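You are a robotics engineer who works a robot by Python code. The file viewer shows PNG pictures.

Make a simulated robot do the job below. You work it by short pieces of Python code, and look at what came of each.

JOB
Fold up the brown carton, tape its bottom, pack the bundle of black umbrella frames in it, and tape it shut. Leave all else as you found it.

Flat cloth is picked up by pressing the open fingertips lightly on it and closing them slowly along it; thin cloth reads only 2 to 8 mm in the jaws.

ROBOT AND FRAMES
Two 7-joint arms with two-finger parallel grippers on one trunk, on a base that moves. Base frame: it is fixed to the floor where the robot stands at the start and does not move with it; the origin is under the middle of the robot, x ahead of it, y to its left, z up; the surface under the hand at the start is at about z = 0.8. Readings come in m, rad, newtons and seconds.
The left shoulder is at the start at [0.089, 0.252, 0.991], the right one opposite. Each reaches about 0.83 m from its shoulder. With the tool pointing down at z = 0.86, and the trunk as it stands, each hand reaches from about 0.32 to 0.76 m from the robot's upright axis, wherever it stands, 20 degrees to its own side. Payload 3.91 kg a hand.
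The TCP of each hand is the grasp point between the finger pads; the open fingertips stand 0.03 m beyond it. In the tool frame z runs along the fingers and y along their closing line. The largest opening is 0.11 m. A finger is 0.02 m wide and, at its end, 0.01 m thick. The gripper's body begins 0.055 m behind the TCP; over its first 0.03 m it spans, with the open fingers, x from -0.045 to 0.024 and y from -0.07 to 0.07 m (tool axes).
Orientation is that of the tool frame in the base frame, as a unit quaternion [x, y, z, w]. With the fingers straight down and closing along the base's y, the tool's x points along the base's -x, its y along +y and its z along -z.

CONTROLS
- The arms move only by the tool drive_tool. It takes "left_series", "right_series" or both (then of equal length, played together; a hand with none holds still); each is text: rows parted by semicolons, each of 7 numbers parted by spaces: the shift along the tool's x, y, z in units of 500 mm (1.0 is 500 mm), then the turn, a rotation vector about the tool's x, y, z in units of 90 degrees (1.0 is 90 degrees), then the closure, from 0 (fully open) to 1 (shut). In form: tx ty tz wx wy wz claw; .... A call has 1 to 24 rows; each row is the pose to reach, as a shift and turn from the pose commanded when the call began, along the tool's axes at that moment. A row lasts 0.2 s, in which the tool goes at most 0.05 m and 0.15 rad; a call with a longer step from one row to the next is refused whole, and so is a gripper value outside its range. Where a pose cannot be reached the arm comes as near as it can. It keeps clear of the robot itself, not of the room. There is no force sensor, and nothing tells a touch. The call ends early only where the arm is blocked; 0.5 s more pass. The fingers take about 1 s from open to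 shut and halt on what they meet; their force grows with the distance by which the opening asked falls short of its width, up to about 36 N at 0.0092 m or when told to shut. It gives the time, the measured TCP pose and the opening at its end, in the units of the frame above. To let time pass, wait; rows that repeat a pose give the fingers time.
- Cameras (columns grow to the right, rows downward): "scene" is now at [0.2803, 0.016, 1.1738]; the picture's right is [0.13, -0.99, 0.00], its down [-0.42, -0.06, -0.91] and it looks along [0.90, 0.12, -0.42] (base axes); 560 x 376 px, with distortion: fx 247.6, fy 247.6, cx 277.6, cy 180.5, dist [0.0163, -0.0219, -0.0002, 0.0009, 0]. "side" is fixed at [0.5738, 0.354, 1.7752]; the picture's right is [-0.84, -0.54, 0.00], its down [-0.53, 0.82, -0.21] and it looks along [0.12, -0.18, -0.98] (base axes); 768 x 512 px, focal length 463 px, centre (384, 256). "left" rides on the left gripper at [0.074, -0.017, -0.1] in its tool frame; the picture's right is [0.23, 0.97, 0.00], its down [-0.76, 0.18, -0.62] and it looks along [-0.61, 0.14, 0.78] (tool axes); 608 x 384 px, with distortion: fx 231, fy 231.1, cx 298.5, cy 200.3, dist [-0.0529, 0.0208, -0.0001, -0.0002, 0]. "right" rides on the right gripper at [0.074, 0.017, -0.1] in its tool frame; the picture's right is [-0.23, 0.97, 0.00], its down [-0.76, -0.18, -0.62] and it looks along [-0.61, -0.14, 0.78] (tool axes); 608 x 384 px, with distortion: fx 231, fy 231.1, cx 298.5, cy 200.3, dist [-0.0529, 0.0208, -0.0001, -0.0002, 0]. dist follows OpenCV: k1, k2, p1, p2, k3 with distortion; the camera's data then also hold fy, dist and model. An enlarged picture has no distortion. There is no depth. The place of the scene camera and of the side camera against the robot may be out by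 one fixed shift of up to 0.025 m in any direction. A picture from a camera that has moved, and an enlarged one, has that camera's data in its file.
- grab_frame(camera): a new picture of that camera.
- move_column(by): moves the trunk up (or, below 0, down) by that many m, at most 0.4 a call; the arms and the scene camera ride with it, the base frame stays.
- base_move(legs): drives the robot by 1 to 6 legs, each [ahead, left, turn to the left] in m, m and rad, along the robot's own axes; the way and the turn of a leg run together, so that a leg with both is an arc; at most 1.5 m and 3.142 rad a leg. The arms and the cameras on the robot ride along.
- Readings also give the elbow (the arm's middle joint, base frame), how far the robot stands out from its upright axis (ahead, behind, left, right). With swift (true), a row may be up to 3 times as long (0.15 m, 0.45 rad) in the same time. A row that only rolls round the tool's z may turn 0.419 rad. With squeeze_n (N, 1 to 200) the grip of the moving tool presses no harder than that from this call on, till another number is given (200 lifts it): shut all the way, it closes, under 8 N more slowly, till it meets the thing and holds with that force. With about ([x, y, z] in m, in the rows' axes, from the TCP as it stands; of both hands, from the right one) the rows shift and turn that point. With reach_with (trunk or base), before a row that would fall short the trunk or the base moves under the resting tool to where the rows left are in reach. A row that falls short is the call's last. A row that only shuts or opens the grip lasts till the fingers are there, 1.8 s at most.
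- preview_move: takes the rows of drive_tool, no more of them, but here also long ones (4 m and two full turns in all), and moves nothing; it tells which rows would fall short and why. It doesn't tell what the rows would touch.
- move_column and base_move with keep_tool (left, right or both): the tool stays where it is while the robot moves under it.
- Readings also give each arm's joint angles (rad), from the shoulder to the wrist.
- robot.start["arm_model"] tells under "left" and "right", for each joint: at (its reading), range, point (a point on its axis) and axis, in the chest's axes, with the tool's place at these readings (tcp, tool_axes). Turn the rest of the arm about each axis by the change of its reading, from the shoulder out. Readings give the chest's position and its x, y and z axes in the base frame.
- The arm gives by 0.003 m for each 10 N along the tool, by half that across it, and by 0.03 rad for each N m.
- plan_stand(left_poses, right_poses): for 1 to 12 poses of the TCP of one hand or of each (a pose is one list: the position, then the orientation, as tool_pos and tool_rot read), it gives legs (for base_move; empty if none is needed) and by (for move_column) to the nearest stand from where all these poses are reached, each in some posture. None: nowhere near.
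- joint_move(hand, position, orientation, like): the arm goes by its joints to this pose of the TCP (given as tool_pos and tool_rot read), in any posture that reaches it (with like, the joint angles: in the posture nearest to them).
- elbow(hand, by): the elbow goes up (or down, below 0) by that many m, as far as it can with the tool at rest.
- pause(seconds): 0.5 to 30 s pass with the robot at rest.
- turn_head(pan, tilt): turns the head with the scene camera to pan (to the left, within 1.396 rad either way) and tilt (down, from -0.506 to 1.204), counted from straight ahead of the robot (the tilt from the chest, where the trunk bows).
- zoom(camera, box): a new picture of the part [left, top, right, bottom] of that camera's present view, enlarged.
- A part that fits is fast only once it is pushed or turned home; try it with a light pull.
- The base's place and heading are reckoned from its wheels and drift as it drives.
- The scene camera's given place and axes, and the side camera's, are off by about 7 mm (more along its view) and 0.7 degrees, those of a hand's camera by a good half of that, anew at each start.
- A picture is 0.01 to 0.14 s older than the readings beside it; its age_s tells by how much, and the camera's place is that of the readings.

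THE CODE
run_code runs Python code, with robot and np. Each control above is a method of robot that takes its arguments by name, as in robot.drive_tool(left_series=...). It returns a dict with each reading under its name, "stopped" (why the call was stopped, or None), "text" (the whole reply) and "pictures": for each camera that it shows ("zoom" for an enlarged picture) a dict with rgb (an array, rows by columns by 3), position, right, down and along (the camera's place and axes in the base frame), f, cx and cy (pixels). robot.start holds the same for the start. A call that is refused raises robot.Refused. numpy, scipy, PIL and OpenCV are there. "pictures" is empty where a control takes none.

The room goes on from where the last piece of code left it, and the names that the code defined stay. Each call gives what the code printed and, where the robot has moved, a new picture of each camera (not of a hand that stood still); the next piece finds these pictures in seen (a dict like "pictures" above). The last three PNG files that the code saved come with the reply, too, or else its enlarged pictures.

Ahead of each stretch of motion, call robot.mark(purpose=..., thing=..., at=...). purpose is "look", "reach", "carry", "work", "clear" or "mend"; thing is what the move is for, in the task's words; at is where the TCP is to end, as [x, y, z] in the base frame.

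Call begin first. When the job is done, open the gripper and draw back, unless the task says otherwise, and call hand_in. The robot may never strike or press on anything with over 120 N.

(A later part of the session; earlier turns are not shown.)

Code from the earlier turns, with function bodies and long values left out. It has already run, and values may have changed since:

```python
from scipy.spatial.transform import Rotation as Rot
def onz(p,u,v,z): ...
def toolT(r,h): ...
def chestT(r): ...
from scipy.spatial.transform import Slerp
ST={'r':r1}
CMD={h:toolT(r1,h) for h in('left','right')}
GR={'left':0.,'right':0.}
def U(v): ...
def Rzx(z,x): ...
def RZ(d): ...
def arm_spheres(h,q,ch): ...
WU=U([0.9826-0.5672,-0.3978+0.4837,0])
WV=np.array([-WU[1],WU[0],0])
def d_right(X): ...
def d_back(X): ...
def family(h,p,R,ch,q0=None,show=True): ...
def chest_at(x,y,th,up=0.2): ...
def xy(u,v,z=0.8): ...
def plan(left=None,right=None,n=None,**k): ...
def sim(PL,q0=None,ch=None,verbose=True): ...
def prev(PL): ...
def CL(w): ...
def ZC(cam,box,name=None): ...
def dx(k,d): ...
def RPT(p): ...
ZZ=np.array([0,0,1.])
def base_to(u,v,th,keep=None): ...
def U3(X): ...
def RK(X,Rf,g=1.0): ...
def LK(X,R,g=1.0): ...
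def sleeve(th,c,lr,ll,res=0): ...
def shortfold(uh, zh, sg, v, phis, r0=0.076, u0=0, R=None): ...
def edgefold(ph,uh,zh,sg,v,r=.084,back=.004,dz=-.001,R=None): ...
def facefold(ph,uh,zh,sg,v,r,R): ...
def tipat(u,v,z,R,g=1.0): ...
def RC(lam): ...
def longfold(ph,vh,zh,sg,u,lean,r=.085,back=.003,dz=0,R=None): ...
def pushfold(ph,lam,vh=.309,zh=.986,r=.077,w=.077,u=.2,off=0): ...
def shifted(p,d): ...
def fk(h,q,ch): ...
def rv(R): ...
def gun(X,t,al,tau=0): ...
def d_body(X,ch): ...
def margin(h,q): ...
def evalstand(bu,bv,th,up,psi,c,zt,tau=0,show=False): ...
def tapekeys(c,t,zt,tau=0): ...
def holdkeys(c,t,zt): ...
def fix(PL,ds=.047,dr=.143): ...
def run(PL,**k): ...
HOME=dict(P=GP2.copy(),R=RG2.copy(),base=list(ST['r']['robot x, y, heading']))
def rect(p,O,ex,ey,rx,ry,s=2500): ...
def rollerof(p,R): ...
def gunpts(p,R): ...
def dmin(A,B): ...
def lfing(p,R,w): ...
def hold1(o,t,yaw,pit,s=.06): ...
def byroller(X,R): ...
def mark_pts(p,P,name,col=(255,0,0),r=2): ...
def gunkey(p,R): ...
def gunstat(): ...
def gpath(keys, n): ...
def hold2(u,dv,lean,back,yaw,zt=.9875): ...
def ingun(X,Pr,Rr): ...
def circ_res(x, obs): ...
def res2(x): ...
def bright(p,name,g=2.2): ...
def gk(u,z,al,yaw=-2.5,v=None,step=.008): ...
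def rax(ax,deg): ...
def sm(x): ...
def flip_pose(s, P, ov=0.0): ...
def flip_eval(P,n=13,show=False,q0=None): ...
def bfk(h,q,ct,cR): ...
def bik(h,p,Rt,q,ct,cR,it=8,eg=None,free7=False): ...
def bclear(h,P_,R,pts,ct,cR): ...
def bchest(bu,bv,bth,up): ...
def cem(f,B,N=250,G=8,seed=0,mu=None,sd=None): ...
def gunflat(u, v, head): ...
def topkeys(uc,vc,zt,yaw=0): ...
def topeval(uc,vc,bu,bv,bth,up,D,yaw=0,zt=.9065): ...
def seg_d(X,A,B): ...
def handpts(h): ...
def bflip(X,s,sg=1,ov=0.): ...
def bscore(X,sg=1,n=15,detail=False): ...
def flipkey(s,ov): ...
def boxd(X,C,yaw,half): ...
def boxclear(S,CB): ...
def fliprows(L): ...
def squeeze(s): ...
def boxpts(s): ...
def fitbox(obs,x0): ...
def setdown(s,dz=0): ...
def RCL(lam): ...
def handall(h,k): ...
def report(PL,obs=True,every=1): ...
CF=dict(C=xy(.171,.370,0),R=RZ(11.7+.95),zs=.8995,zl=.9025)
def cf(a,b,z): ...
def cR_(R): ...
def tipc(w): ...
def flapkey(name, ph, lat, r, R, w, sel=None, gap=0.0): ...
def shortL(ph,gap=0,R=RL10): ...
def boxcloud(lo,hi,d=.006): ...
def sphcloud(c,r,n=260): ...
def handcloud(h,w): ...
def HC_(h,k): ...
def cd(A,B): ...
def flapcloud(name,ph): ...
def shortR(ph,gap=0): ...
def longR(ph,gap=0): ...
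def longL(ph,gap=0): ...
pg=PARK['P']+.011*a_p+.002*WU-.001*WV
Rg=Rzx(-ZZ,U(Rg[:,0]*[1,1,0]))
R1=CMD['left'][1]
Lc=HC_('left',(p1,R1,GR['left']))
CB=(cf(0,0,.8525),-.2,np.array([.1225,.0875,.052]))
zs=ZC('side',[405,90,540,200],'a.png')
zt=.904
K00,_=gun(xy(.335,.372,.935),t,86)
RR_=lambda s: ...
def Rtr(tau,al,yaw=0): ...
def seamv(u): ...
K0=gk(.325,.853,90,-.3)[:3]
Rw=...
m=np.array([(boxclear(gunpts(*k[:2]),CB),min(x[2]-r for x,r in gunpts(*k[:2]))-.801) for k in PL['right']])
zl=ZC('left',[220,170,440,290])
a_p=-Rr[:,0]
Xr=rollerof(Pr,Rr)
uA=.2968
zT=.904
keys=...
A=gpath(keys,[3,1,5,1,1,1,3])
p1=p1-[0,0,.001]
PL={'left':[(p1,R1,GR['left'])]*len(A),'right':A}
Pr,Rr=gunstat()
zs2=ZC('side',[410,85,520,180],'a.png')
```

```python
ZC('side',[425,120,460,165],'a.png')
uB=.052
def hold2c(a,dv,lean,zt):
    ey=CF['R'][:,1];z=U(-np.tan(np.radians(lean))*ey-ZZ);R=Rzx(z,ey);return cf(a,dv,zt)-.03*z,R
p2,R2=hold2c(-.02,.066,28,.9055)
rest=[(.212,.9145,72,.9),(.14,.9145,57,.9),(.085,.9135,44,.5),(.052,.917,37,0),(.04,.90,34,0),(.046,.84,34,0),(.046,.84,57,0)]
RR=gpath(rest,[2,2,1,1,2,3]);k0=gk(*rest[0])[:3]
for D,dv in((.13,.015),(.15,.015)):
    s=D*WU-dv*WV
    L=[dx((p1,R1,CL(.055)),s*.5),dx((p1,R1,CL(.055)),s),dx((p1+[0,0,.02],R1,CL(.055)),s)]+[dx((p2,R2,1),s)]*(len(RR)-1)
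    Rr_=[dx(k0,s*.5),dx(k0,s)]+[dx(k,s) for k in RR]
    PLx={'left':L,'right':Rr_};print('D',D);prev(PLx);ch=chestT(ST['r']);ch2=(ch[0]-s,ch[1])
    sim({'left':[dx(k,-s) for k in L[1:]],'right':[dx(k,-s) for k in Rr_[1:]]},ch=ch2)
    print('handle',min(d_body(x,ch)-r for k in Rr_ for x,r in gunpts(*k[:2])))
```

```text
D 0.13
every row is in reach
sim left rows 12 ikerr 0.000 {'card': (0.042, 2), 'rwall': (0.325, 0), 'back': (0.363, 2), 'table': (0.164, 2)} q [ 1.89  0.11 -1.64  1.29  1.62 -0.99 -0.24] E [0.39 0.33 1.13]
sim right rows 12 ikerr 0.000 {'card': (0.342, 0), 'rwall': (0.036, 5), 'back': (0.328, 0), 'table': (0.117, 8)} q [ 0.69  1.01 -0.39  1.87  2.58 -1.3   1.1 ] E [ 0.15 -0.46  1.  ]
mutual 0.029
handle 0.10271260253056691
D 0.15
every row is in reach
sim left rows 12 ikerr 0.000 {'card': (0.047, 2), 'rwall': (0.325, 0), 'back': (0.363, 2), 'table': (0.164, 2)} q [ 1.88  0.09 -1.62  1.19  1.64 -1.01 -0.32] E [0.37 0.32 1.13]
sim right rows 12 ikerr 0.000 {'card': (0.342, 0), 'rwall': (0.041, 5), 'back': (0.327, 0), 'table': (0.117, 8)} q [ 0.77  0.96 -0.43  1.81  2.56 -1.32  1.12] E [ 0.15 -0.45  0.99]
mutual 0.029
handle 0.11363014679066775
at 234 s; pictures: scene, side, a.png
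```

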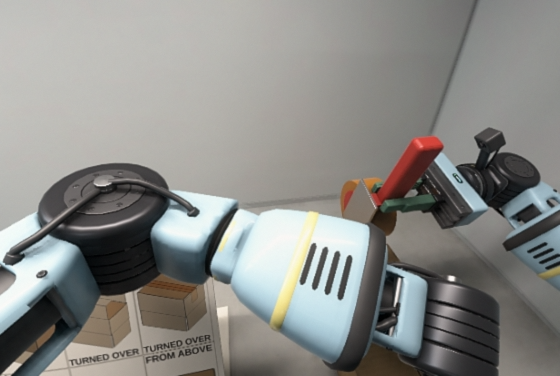

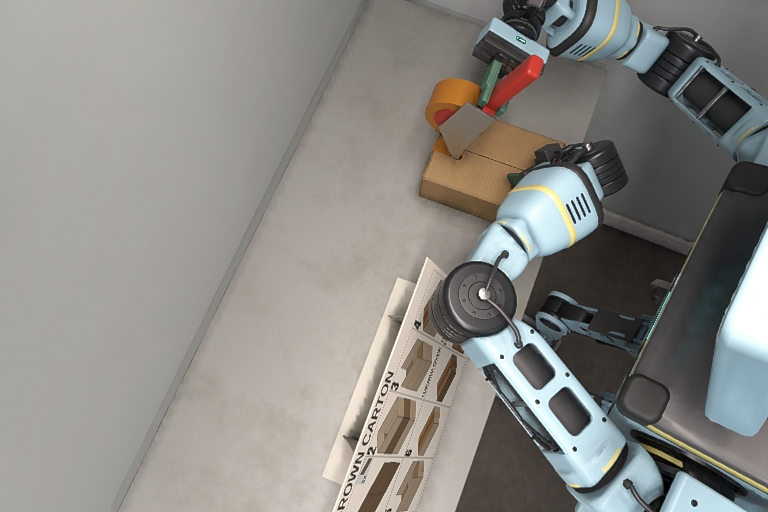

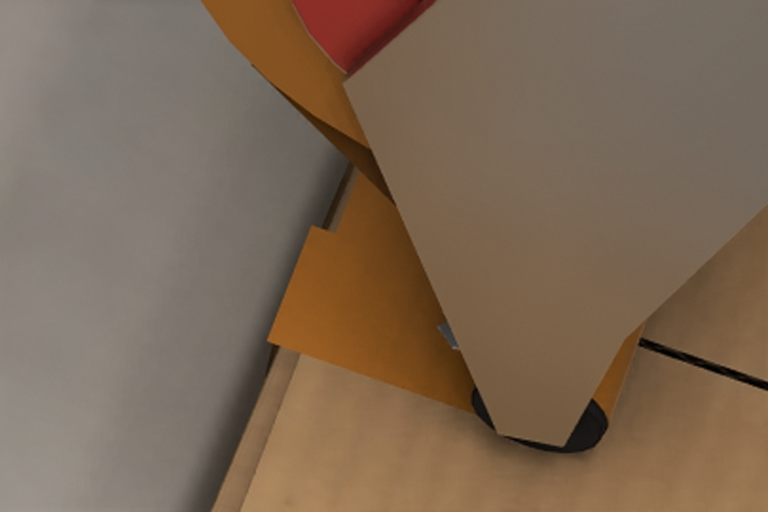

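```python
A=gpath([(uA-.045,zT+.0103,72,.9),(.212,zT+.0103,72,.9)],[3])
k=A[-1];print('hands',cd(np.concatenate([np.array([x for x,r in gunpts(*k[:2])]),HC_('right',k)]),HC_('left',(*toolT(ST['r'],'left'),GR['left']))))
robot.mark(purpose='work',thing='tape on the top of the carton',at=[float(x) for x in A[-1][0]])
if run({'right':A},quiet=True):
    gunstat();old=dict(CMD);oldm={h:toolT(ST['r'],h) for h in CMD}
    r=base_to(-.372,.654,np.degrees(ST['r']['robot x, y, heading'][2]),keep='both')
    for h in CMD: print(h,'vs old cmd',((CMD[h][0]-old[h][0])*1000).round(1),'vs old meas',((CMD[h][0]-oldm[h][0])*1000).round(1))
    gunstat();zs=ZC('side',[410,85,580,230],'a.png');zc=ZC('scene',[280,190,460,350],'b.png')
```

```text
hands 0.05510980884559667
roller meas [0.2124 0.3726 0.9161] cmd [0.212  0.3718 0.9143] rot err tool [-0.0043  0.0054 -0.0068]
base uv [-0.3702  0.6526]
t 238.6 stopped None base [0.002, 0.0658, 0.013] chest [0.0345, 0.0681, 1.1743]
left [ 0.5201 -0.1051  0.935 ] err mm [0. 0. 0.] rot [0. 0. 0.] w 0.0552 E [0.3705, 0.2267, 1.154] q [1.946, -0.204, -1.721, 1.234, 1.182, -1.183, 1.07] {'card': 0.148, 'rwall': 0.325, 'back': 0.445, 'table': 0.17}
right [ 0.6038 -0.1099  1.1011] err mm [0. 0. 0.] rot [0. 0. 0.] w 0.022 E [0.3422, -0.3211, 1.0532] q [1.52, 0.496, -0.663, 0.918, 2.417, -1.627, 1.471] {'card': 0.343, 'rwall': 0.109, 'back': 0.331, 'table': 0.208}
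left vs old cmd [-0.6  0.1  5.7] vs old meas [-1.7  0.9 -1.4]
right vs old cmd [-0.9 -0.9  1.8] vs old meas [-0.1 -0.4  0.2]
roller meas [0.2117 0.3719 0.9162] cmd [0.2117 0.3719 0.9162] rot err tool [0. 0. 0.]
at 239 s; pictures: scene, right, side, a.png, b.png
```

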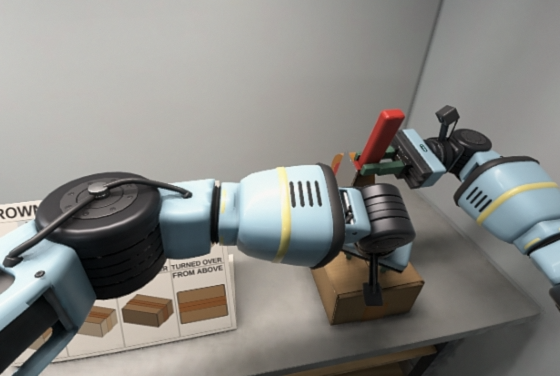

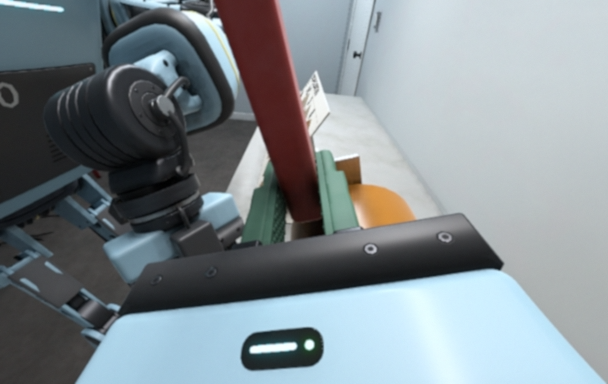

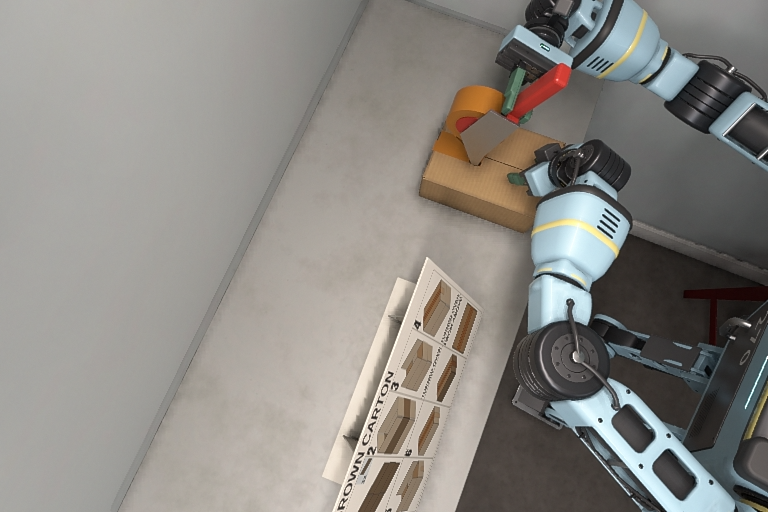

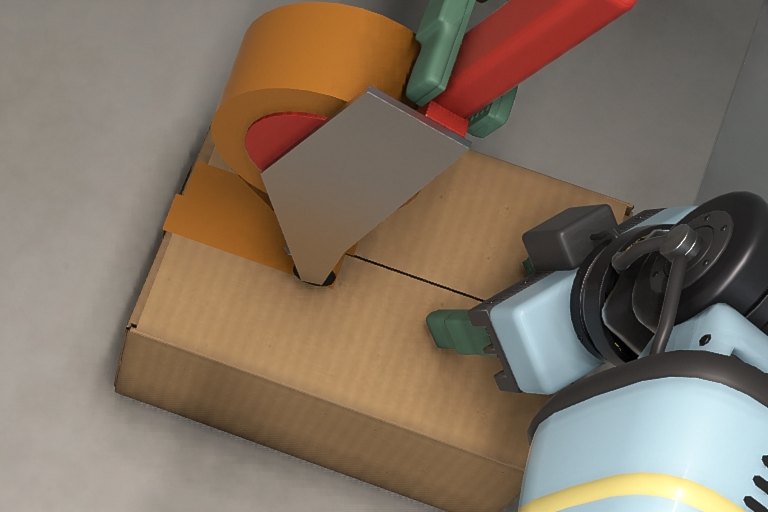

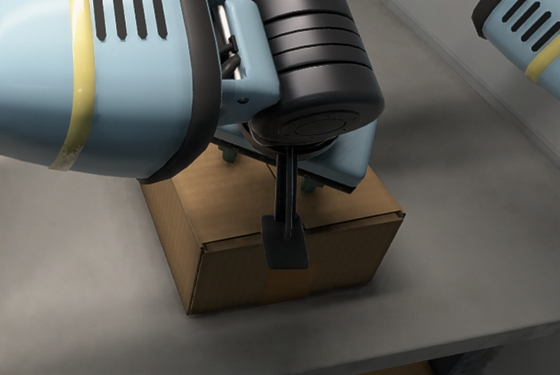

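```python
p1,R1=CMD['left'];p2,R2=hold2c(-.02,.066,28,.9042);Rm=Slerp([0,1],Rot.from_matrix([R1,R2]))
L=plan(left=[(p1+[0,0,.016]+.004*WV,Rm(.05).as_matrix(),CL(.056),.012),(p2+[0,0,.02]-.02*WU,Rm(.8).as_matrix(),CL(.07)),(p2+[0,0,.008],R2,CL(.07),.015),(p2,R2,CL(.07),.005)])['left']
k0=gk(.212,.9146,72,.9)[:3];PL={'left':L,'right':[k0]*len(L)};sim(PL);prev(PL)
G=np.concatenate([np.array([x for x,r in gunpts(*k0[:2])]),HC_('right',k0)]);m=[round(cd(G,HC_('left',l)),3) for l in L];print(m);assert min(m)>.02
robot.mark(purpose='work',thing='carton (hold it for the tape)',at=[float(x) for x in p2])
run(PL);gunstat();zs=ZC('side',[410,85,580,230],'a.png');zc=ZC('scene',[280,190,460,350],'b.png');zl=ZC('left',[60,0,560,280],'c.png')
```

```text
sim left rows 11 ikerr 0.000 {'card': (0.044, 10), 'rwall': (0.33, 0), 'back': (0.363, 9), 'table': (0.163, 10)} q [ 1.86  0.09 -1.59  1.23  1.6  -1.03 -0.29] E [0.38 0.33 1.12]
sim right rows 11 ikerr 0.000 {'card': (0.342, 0), 'rwall': (0.111, 0), 'back': (0.328, 0), 'table': (0.21, 0)} q [ 1.53  0.48 -0.67  0.89  2.41 -1.64  1.47] E [ 0.34 -0.32  1.06]
mutual 0.059
every row is in reach
[0.054, 0.051, 0.048, 0.044, 0.044, 0.046, 0.046, 0.037, 0.03, 0.028, 0.028]
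t 241.0 stopped None base [0.002, 0.0658, 0.013] chest [0.0364, 0.0684, 1.1765]
left [ 0.5587 -0.0243  0.9354] err mm [1.  0.3 4.7] rot [-0.002 -0.003 -0.003] w 0.0704 E [0.3818, 0.3292, 1.1203] q [1.845, 0.098, -1.567, 1.239, 1.574, -1.044, -0.281] {'card': 0.045, 'rwall': 0.431, 'back': 0.363, 'table': 0.167}
right [ 0.6036 -0.1092  1.1005] err mm [-1.1 -0.2  0.9] rot [ 0.003 -0.005 -0.002] w 0.022 E [0.3396, -0.3178, 1.056] q [1.522, 0.492, -0.667, 0.909, 2.412, -1.63, 1.466] {'card': 0.343, 'rwall': 0.11, 'back': 0.328, 'table': 0.21}
roller meas [0.2119 0.372  0.9156] cmd [0.212  0.3718 0.9146] rot err tool [-0.0025  0.0008 -0.0054]
at 241 s; pictures: scene, left, side, a.png, b.png, c.png
```

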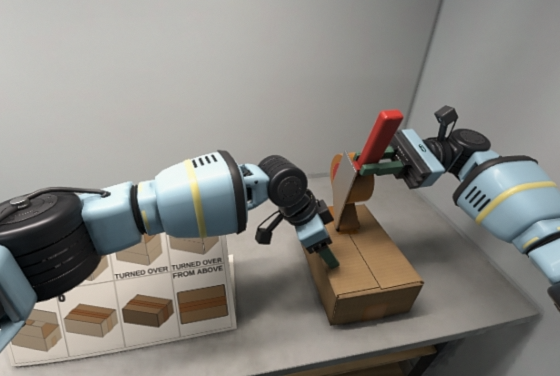

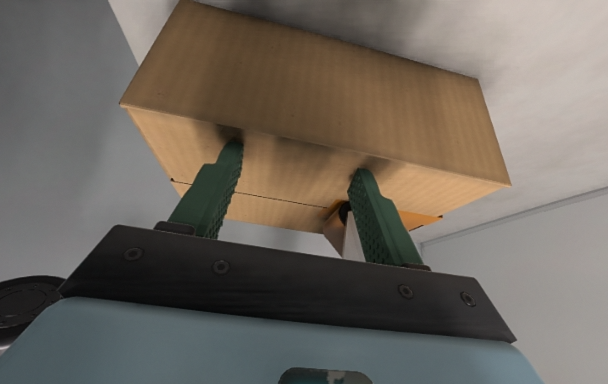

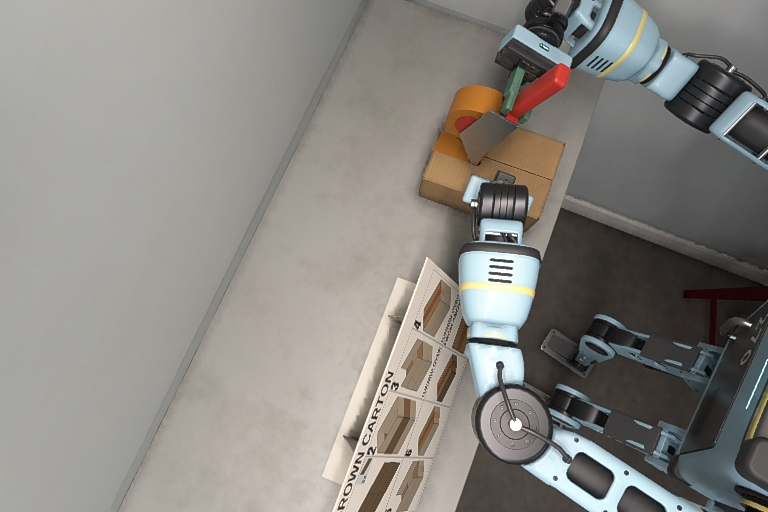

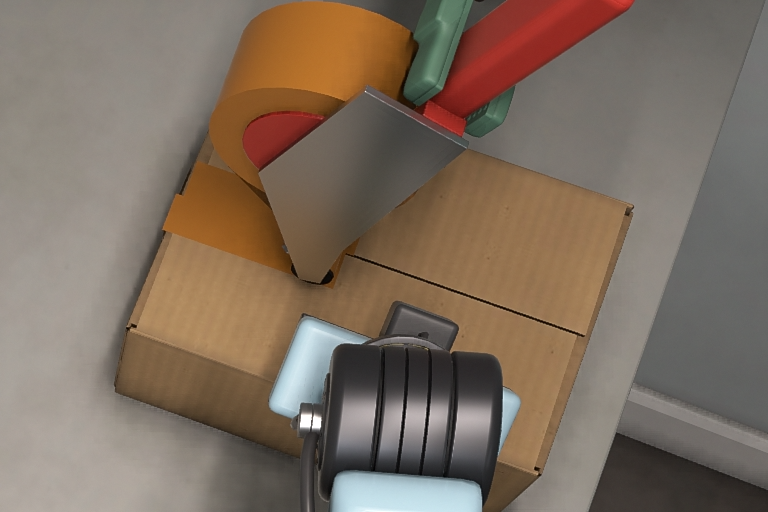

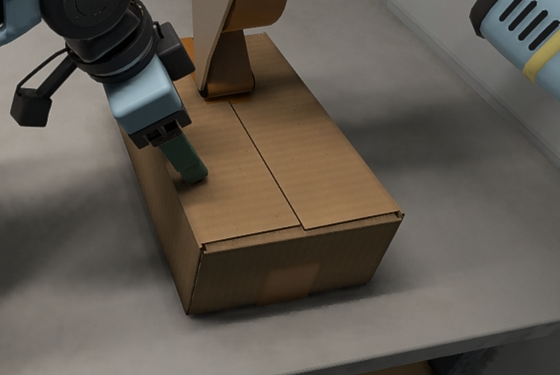

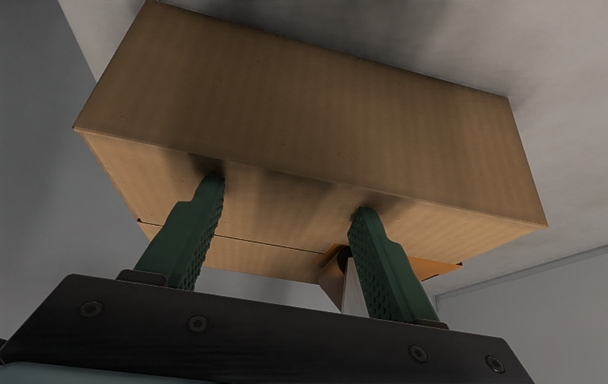

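```python
for nm,p,px,z in[('side mid',zs,(586,335),.901),('side NR',zs,(633,212),.901),('side NL',zs,(542,470),.901),('side seam R end',zs,(584,333),.904),('side seam',zs,(349,255),.904),('sc L',zc,(205,253),.901),('sc R',zc,(402,218),.901),('sc bot L',zc,(191,315),.8015),('sc bot R',zc,(371,283),.8015),('sc seam',zc,(304,229),.904),('left NL',zl,(74,128),.9025),('left botNL',zl,(148,0),.8015),('left seam',zl,(138,220),.904)]: print(nm,U3(onz(p,*px,z)))
Pr,Rr=toolT(ST['r'],'right');zs2=ZC('side',[450,135,510,180]);mark_pts(zs2,gunkey(Pr,Rr),'a.png');mark_pts(ZC('scene',[325,200,385,250]),gunkey(Pr,Rr),'b.png')
```

```text
side mid [0.0553 0.3658 0.901 ]
side NR [0.0529 0.2839 0.901 ]
side NL [0.054 0.451 0.901]
side seam R end [0.0574 0.3666 0.904 ]
side seam [0.1955 0.3713 0.904 ]
sc L [0.0509 0.4543 0.901 ]
sc R [0.0491 0.285  0.901 ]
sc bot L [0.0526 0.453  0.8015]
sc bot R [0.0486 0.2815 0.8015]
sc seam [0.0535 0.3701 0.904 ]
left NL [0.054  0.4553 0.9025]
left botNL [0.0556 0.4577 0.8015]
left seam [0.057  0.3703 0.904 ]
at 241 s; pictures: a.png, b.png
```

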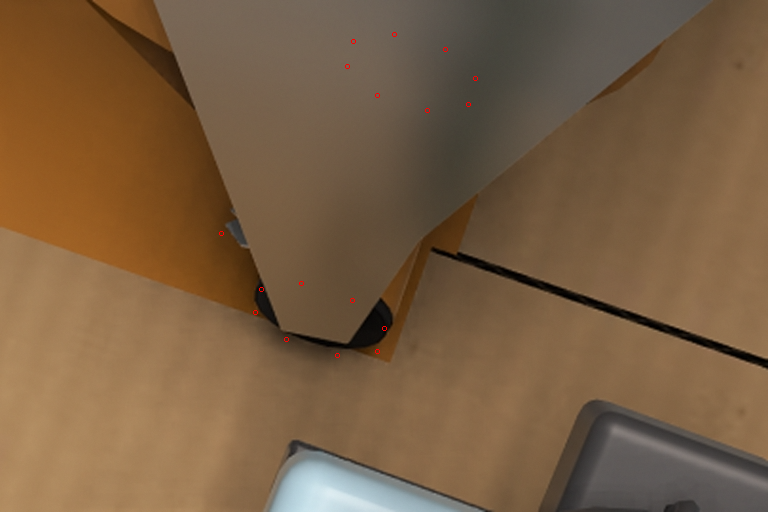

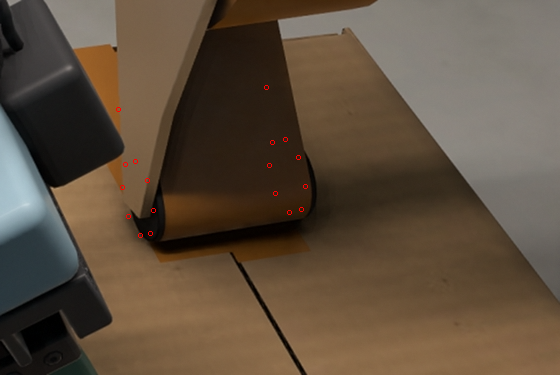

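```python
def seamv(u): return .3715-(.2-u)*.018
uB=.0535
keys=[(.212,.9146,72,.9),(.195,.9138,69,.9),(.14,.9126,57,.9),(.088,.9116,44,.7),(uB-.002,.9114,38,0),(uB-.017,.9135,35,-.3),(uB-.017,.902,34,-.4),(uB-.006,.902,33.5,-.4),(uB-.006,.902,33.5,-.4),(uB-.006,.886,33.5,-.4)]
A=gpath(keys,[1,4,3,3,1,1,2,1,2]);PL={'right':A};sim(PL);prev(PL)
Lc=HC_('left',(*toolT(ST['r'],'left'),GR['left']));m=[round(cd(np.concatenate([np.array([x for x,r in gunpts(*k[:2])]),HC_('right',k)]),Lc),3) for k in A];print(m);assert min(m)>.015
robot.mark(purpose='work',thing='tape on the top of the carton',at=[float(x) for x in A[-1][0]])
run(PL);Pr,Rr=gunstat()
zs=ZC('side',[515,135,605,205]);zc=ZC('scene',[320,255,420,345])
mark_pts(zs,gunkey(Pr,Rr),'a.png');mark_pts(zc,gunkey(Pr,Rr),'b.png');bright(ZC('scene',[340,275,400,335]),'c.png',2.5)
```

```text
sim right rows 18 ikerr 0.000 {'card': (0.343, 0), 'rwall': (0.047, 11), 'back': (0.354, 0), 'table': (0.161, 17)} q [ 0.38  1.   -0.09  2.03  2.54 -1.32  0.73] E [ 0.09 -0.46  0.99]
mutual 0.126
every row is in reach
[0.026, 0.028, 0.036, 0.042, 0.033, 0.028, 0.029, 0.037, 0.046, 0.056, 0.065, 0.078, 0.077, 0.073, 0.069, 0.069, 0.069, 0.069]
t 245.0 stopped None base [0.0021, 0.0658, 0.013] chest [0.0372, 0.0682, 1.1754]
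left [ 0.5586 -0.0256  0.9352] err mm [ 0.9 -1.   4.5] rot [-0.005 -0.003  0.001] w 0.0702 E [0.3871, 0.3258, 1.1219] q [1.848, 0.098, -1.566, 1.239, 1.573, -1.042, -0.276] {'card': 0.044, 'rwall': 0.431, 'back': 0.361, 'table': 0.167}
right [ 0.3333 -0.1644  1.0128] err mm [-3.4  1.7 -0.9] rot [-0.005  0.022  0.004] w 0.022 E [0.0878, -0.4593, 0.9828] q [0.372, 0.993, -0.075, 2.037, 2.532, -1.328, 0.77] {'card': 0.407, 'rwall': 0.058, 'back': 0.609, 'table': 0.16}
roller meas [0.0415 0.3715 0.882 ] cmd [0.0475 0.3688 0.886 ] rot err tool [0.0028 0.0026 0.023 ]
at 245 s; pictures: scene, right, side, a.png, b.png, c.png
```

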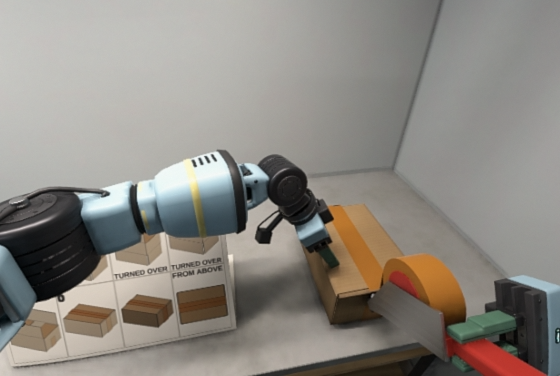

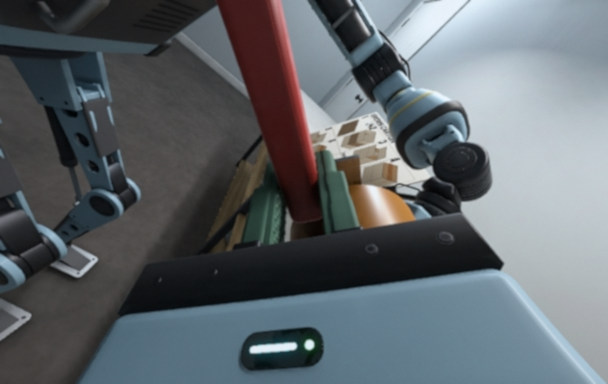

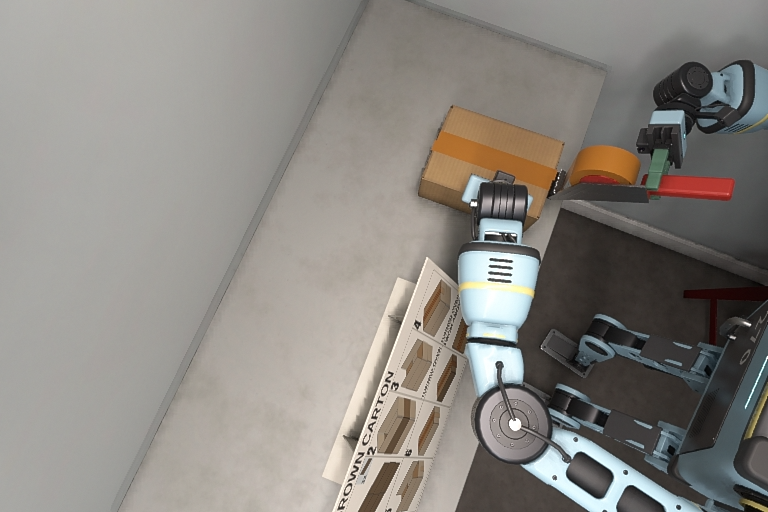

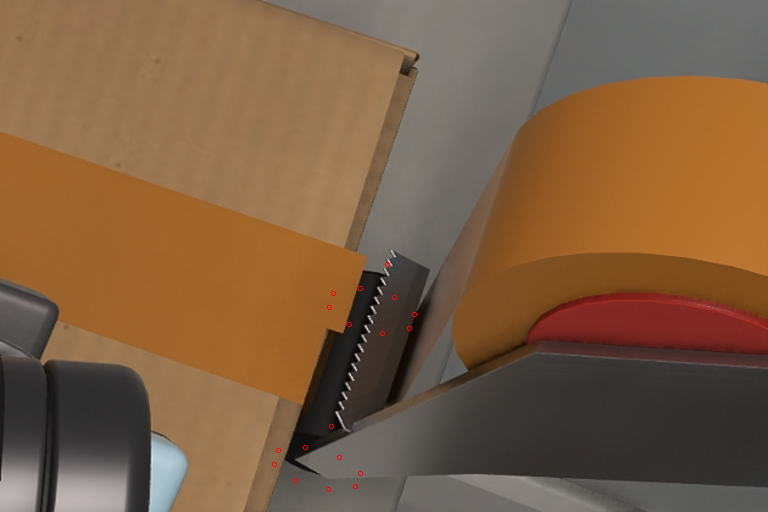

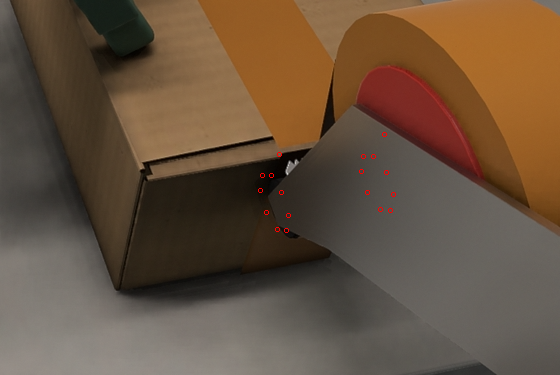

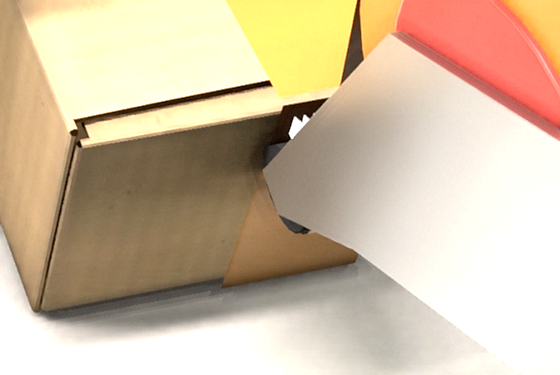

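```python
keys=[(uB-.006,.886,33.5,-.4),(uB-.006,.847,33.5,-.4),(uB-.005,.847,50,-.4),(uB-.0065,.847,58,-.4)]
A=gpath(keys,[4,3,2]);PL={'right':A};sim(PL);prev(PL)
m=[round(cd(np.concatenate([np.array([x for x,r in gunpts(*k[:2])]),HC_('right',k)]),Lc),3) for k in A];assert min(m)>.015
robot.mark(purpose='work',thing='tape on the top of the carton (cut it)',at=[float(x) for x in A[-1][0]])
run(PL);Pr,Rr=gunstat()
zs=ZC('side',[525,170,575,220]);bright(zs,'a.png',1.5);bright(ZC('scene',[340,275,400,335]),'c.png',2.5);bright(ZC('left',[70,100,230,240]),'b.png',1.5)
```

```text
sim right rows 9 ikerr 0.000 {'card': (0.376, 8), 'rwall': (0.058, 7), 'back': (0.538, 8), 'table': (0.123, 3)} q [ 0.72  0.95 -0.35  1.84  2.53 -1.33  1.19] E [ 0.15 -0.45  0.98]
mutual 0.154
every row is in reach
t 247.2 stopped None base [0.002, 0.0658, 0.013] chest [0.0347, 0.0675, 1.1763]
left [ 0.5605 -0.0235  0.935 ] err mm [2.8 1.1 4.3] rot [-0.005 -0.007  0.005] w 0.0694 E [0.3871, 0.3258, 1.1219] q [1.848, 0.099, -1.566, 1.234, 1.571, -1.042, -0.279] {'card': 0.045, 'rwall': 0.432, 'back': 0.362, 'table': 0.168}
right [ 0.3967 -0.1542  1.0207] err mm [-3.5 -0.8  0.8] rot [-0.007  0.028  0.009] w 0.022 E [0.1521, -0.4471, 0.9822] q [0.716, 0.953, -0.342, 1.847, 2.536, -1.34, 1.216] {'card': 0.377, 'rwall': 0.058, 'back': 0.543, 'table': 0.146}
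roller meas [0.0382 0.3692 0.8458] cmd [0.047  0.3687 0.847 ] rot err tool [0.0084 0.004  0.0289]
at 247 s; pictures: scene, right, side, a.png, c.png, b.png
```

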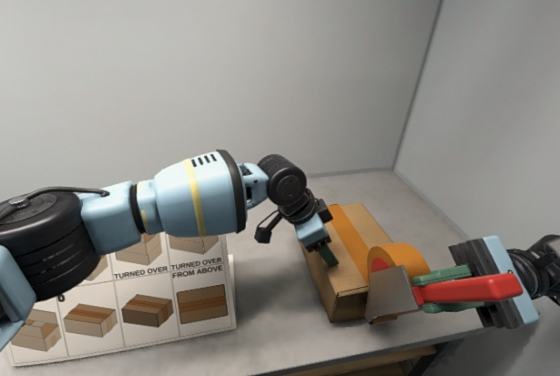

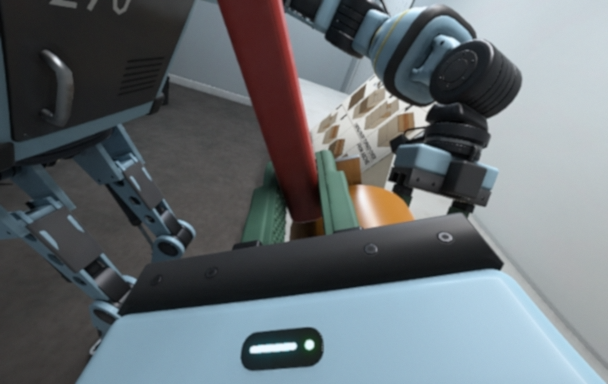

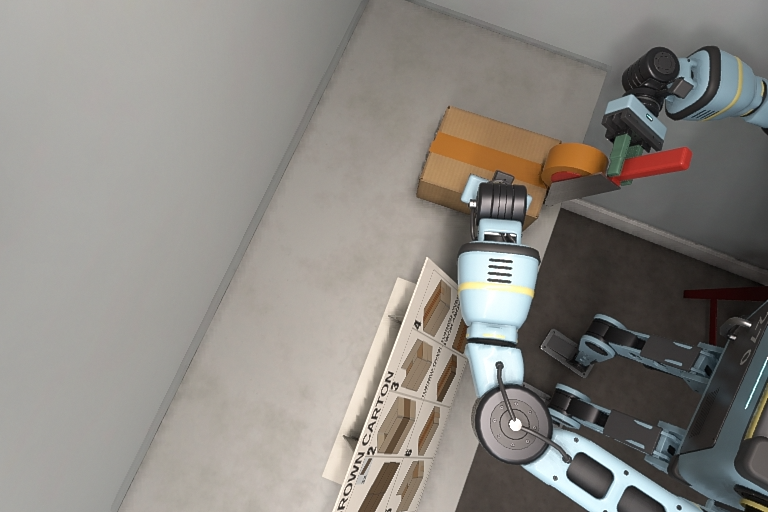

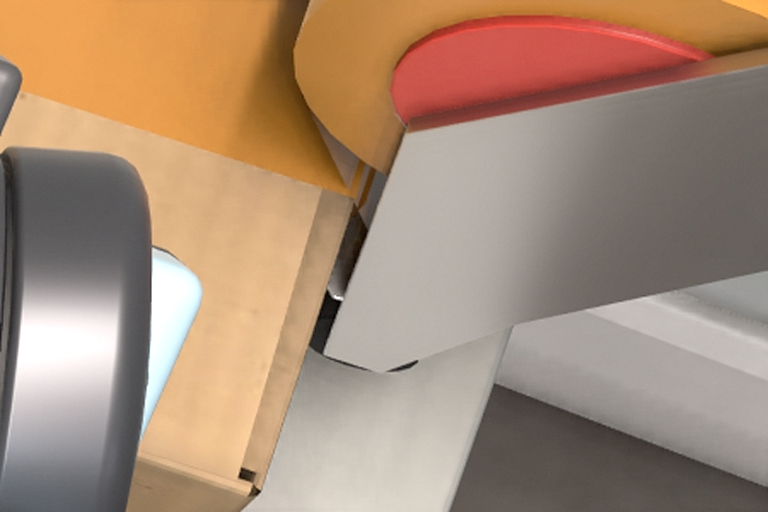

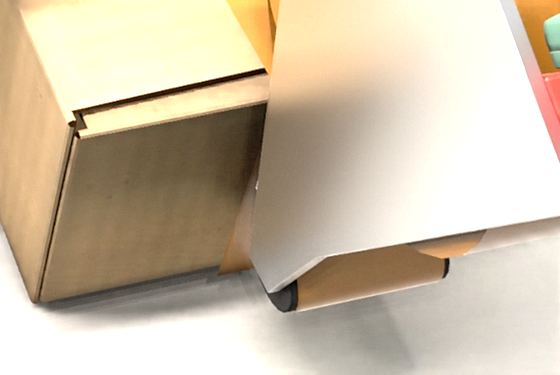

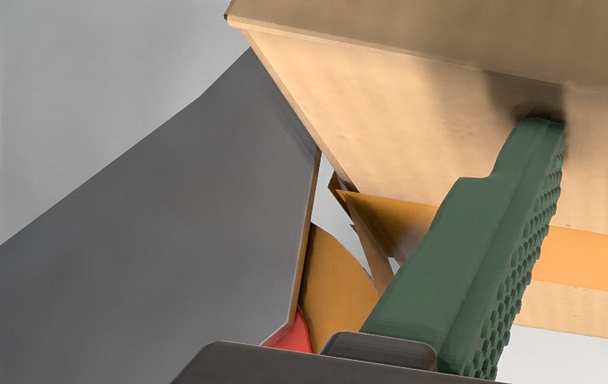

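```python
keys=[(uB-.0065,.847,58,-.4),(uB-.0105,.8495,63.5,-.4),(uB-.04,.858,63.5,-.4)]
A=gpath(keys,[2,3])
robot.mark(purpose='clear',thing='tape dispenser',at=[float(x) for x in A[-1][0]])
run({'right':A});Pr,Rr=gunstat()
zs=ZC('side',[520,150,610,230]);bright(zs,'a.png',1.3);zc=ZC('scene',[325,265,405,345]);bright(zc,'c.png',2.5);bright(ZC('left',[50,80,230,240]),'b.png',1.5)
```

```text
t 248.6 stopped None base [0.0021, 0.0658, 0.013] chest [0.0367, 0.0685, 1.176]
left [ 0.5607 -0.0235  0.9349] err mm [3.  1.1 4.2] rot [-0.005 -0.005  0.002] w 0.0695 E [0.3827, 0.328, 1.1281] q [1.859, 0.098, -1.585, 1.236, 1.59, -1.028, -0.279] {'card': 0.044, 'rwall': 0.432, 'back': 0.361, 'table': 0.167}
right [ 0.3834 -0.1572  1.0362] err mm [-0.7  0.3 -0.7] rot [ 0.003 -0.001 -0.002] w 0.022 E [0.1396, -0.4656, 1.0021] q [0.682, 1.03, -0.328, 1.918, 2.597, -1.285, 1.271] {'card': 0.385, 'rwall': 0.046, 'back': 0.555, 'table': 0.159}
roller meas [0.0131 0.3689 0.8573] cmd [0.0135 0.3681 0.858 ] rot err tool [-0.0027  0.0013 -0.0011]
at 249 s; pictures: scene, right, side, a.png, c.png, b.png
```

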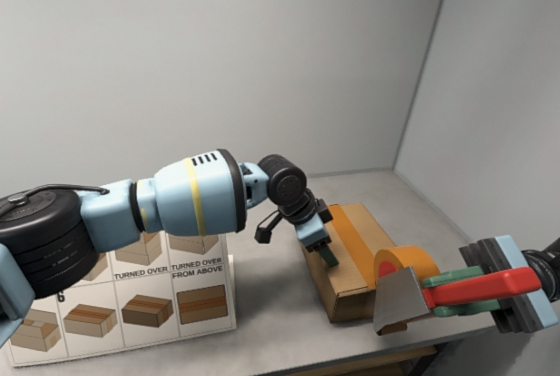

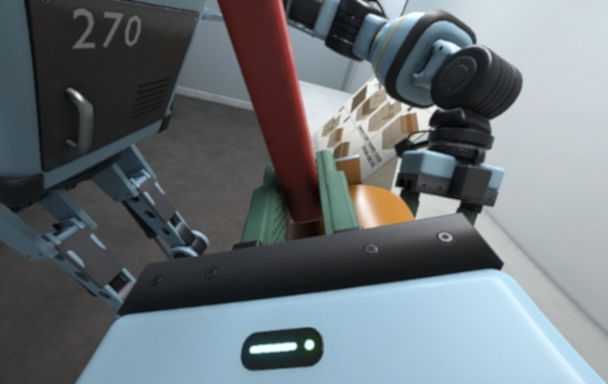

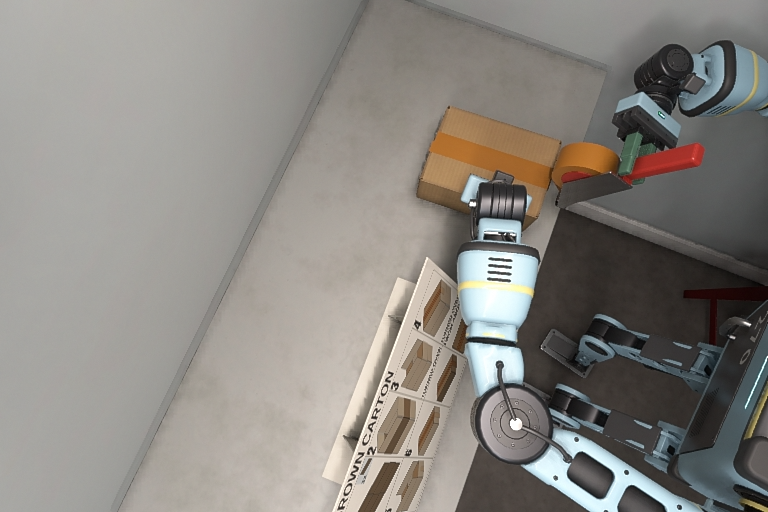

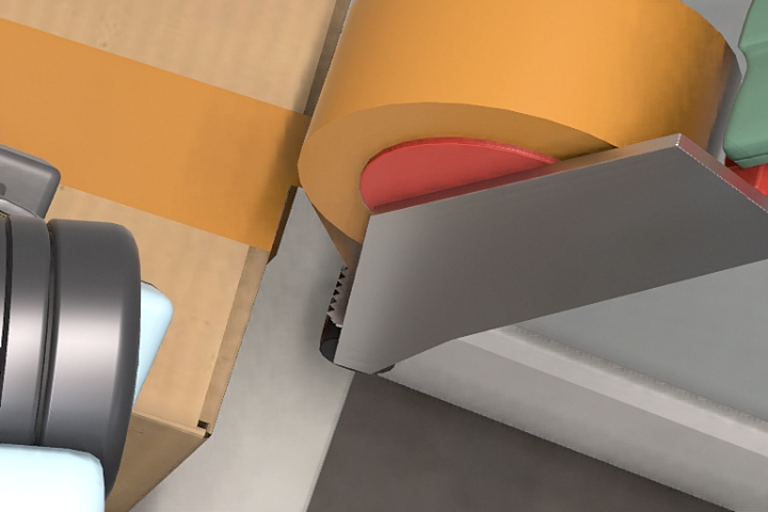

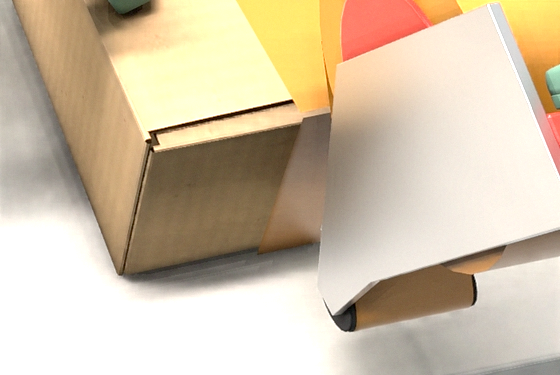

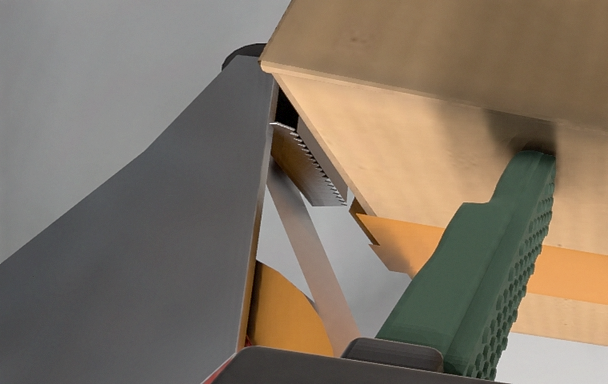

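```python
CB=(xy(.178,.371,.8525),0,np.array([.124,.089,.052]))
hb=HOME['base'];chH=chest_at(hb[0],hb[1],np.degrees(hb[2]),.173)
for z in(0,.31):
    print('home +',z)
    for f in family('right',HOME['P']+[0,0,z],HOME['R'],chH,[2.1,.58,-2.19,1.42,1.77,-1.04,2.67],False): print(f[0].round(2),f[3].round(2),round(f[1],3),f[4]['card'],round(boxclear(arm_spheres('right',f[0],chH),CB),3))
x,y,h=ST['r']['robot x, y, heading'];Tb=RZ(np.degrees(h-hb[2]));ph_=np.array([x,y,0])+Tb@(HOME['P']+[0,0,.30]-np.array([hb[0],hb[1],0]));Rh_=Tb@HOME['R'];print(U3(ph_))
P0,R0=CMD['right'];slr=Slerp([0,1],Rot.from_matrix([R0,Rh_]));L0,RL0=CMD['left']
Rw=[(P0+[0,0,.07]+.02*WU,slr(.12).as_matrix(),1),(ph_-.06*WU+.03*WV,slr(.65).as_matrix(),1),(ph_,Rh_,1)]
Lw=[(L0+[0,0,.04]+.008*WV,RL0,None),(xy(.07,.58,1.07),cR_(RCL(20)),None),(xy(-.005,.80,1.14),RCL(10),CL(.08))]
PL=plan(left=Lw,right=Rw,smooth=1.);q=sim(PL);prev(PL);ch=chestT(ST['r'])
for k,l in zip(PL['right'],PL['left']):
    S=gunpts(*k[:2]);G=np.concatenate([np.array([x for x,r in S]),HC_('right',k)]);print(U3(k[0]).round(3),'box %.3f wall %.3f body %.3f left %.3f'%(boxclear(S,CB),min(d_right(x)-r for x,r in S),min(d_body(x,ch)-r for x,r in S),cd(G,HC_('left',l))))
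```

```text
home + 0
[ 1.07  0.19 -0.23  1.39  0.32 -2.01  2.13] [0.57 0.15 0.93] 0.0 -0.012 0.094
[ 1.13  0.35 -0.46  1.39  0.6  -1.93  2.31] [0.61 0.12 0.95] 0.0 0.013 0.072
[ 1.36  0.59 -0.97  1.39  1.04 -1.68  2.55] [0.66 0.1  1.01] 0.0 0.043 0.078
[ 1.73  0.68 -1.59  1.39  1.41 -1.36  2.66] [0.69 0.1  1.1 ] 0.0 0.052 0.151
[ 2.09  0.58 -2.2   1.39  1.8  -1.03  2.65] [0.69 0.13 1.18] 0.0 0.062 0.212
[ 2.26  0.42 -2.57  1.39  2.13 -0.82  2.54] [0.67 0.17 1.23] 0.0 0.062 0.213
home + 0.31
[ 2.1   0.62 -1.21  1.33  1.57 -2.01  2.66] [0.69 0.12 1.21] 0.0 0.103 0.213
[ 2.1   0.62 -1.21  1.33  1.57 -2.01  2.66] [0.69 0.12 1.21] 0.0 0.103 0.213
[ 2.1   0.62 -1.21  1.33  1.57 -2.01  2.66] [0.69 0.12 1.21] 0.0 0.103 0.213
[ 2.32  0.65 -1.6   1.33  1.8  -1.81  2.63] [0.69 0.11 1.26] 0.0 0.137 0.213
[ 2.66  0.55 -2.2   1.33  2.18 -1.52  2.5 ] [0.65 0.1  1.34] 0.0 0.173 0.213
[ 2.82  0.39 -2.57  1.33  2.48 -1.35  2.35] [0.61 0.11 1.38] 0.0 0.173 0.213
[0.137  0.2914 1.14  ]
sim left rows 15 ikerr 0.000 {'card': (0.055, 0), 'rwall': (0.439, 0), 'back': (0.365, 0), 'table': (0.191, 0)} q [ 2.33  1.04 -1.37  2.31  2.06 -1.64 -0.04] E [0.23 0.6  1.24]
sim right rows 15 ikerr 0.000 {'card': (0.329, 14), 'rwall': (0.02, 3), 'back': (0.374, 14), 'table': (0.205, 0)} q [ 2.06  0.62 -1.18  1.34  1.53 -2.01  2.66] E [ 0.35 -0.35  1.2 ]
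mutual 0.171
every row is in reach
[-0.031  0.356  1.073] box 0.017 wall 0.314 body 0.154 left 0.071
[-0.02   0.355  1.098] box 0.024 wall 0.294 body 0.155 left 0.093
[-0.008  0.352  1.111] box 0.027 wall 0.273 body 0.167 left 0.115
[0.004 0.347 1.116] box 0.030 wall 0.252 body 0.183 left 0.138
[0.017 0.343 1.12 ] box 0.035 wall 0.232 body 0.202 left 0.153
[0.03  0.338 1.124] box 0.047 wall 0.213 body 0.221 left 0.151
[0.042 0.334 1.128] box 0.065 wall 0.196 body 0.241 left 0.157
[0.054 0.33  1.132] box 0.087 wall 0.182 body 0.261 left 0.174
[0.067 0.325 1.136] box 0.110 wall 0.169 body 0.281 left 0.197
[0.079 0.32  1.139] box 0.131 wall 0.159 body 0.301 left 0.227
[0.091 0.314 1.14 ] box 0.149 wall 0.150 body 0.322 left 0.263
[0.102 0.309 1.14 ] box 0.164 wall 0.143 body 0.340 left 0.303
[0.114 0.303 1.14 ] box 0.176 wall 0.139 body 0.355 left 0.344
[0.125 0.297 1.14 ] box 0.185 wall 0.138 body 0.360 left 0.387
[0.137 0.291 1.14 ] box 0.189 wall 0.138 body 0.366 left 0.425
at 249 s; pictures: scene, side
```

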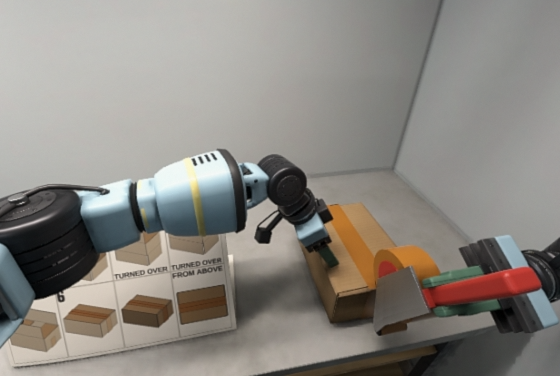

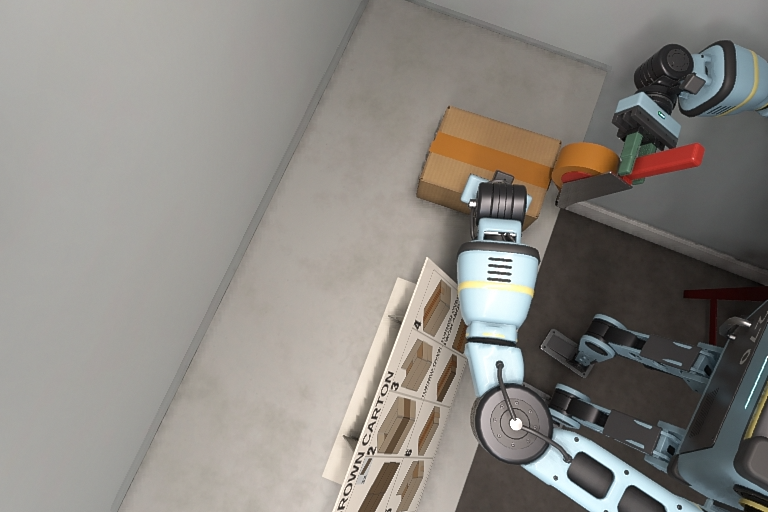

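```python
Rw=[(P0+[0,0,.06]+.02*WU+.03*WV,slr(.15).as_matrix(),1),(ph_-.05*WU+.06*WV,slr(.68).as_matrix(),1),(ph_,Rh_,1)]
PL=plan(left=Lw,right=Rw,smooth=1.);q=sim(PL);prev(PL)
m=np.array([(boxclear(gunpts(*k[:2]),CB),cd(np.concatenate([np.array([x for x,r in gunpts(*k[:2])]),HC_('right',k)]),HC_('left',l))) for k,l in zip(PL['right'],PL['left'])]);print(m.min(0));assert m.min()>.012
robot.mark(purpose='carry',thing='tape dispenser (back to where it lay)',at=[float(x) for x in HOME['P']])
if run(PL):
    zs=ZC('side',[400,80,600,250],'a.png');zc=ZC('scene',[290,180,450,340],'b.png')
```

```text
sim left rows 14 ikerr 0.000 {'card': (0.056, 0), 'rwall': (0.44, 0), 'back': (0.366, 0), 'table': (0.193, 0)} q [ 2.33  1.04 -1.37  2.31  2.06 -1.64 -0.04] E [0.23 0.6  1.24]
sim right rows 14 ikerr 0.000 {'card': (0.329, 13), 'rwall': (0.024, 2), 'back': (0.374, 13), 'table': (0.2, 0)} q [ 2.06  0.62 -1.18  1.35  1.53 -2.01  2.66] E [ 0.35 -0.35  1.2 ]
mutual 0.158
every row is in reach
[0.018  0.0591]
t 251.8 stopped None base [0.002, 0.0659, 0.013] chest [0.0375, 0.0681, 1.1783]
left [0.3307 0.283  1.1394] err mm [ 1.  -1.1 -0.6] rot [ 0.001 -0.002  0.003] w 0.0802 E [0.2254, 0.5949, 1.2414] q [2.33, 1.045, -1.374, 2.309, 2.054, -1.634, -0.037] {'card': 0.215, 'rwall': 0.737, 'back': 0.522, 'table': 0.372}
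right [ 0.5723 -0.1864  1.1394] err mm [ 0.5 -1.2 -0.6] rot [ 0.012 -0.004  0.001] w 0.022 E [0.3386, -0.3593, 1.2228] q [2.143, 0.654, -1.344, 1.349, 1.639, -1.906, 2.651] {'card': 0.331, 'rwall': 0.106, 'back': 0.374, 'table': 0.379}
at 252 s; pictures: scene, right, left, side, a.png, b.png
```

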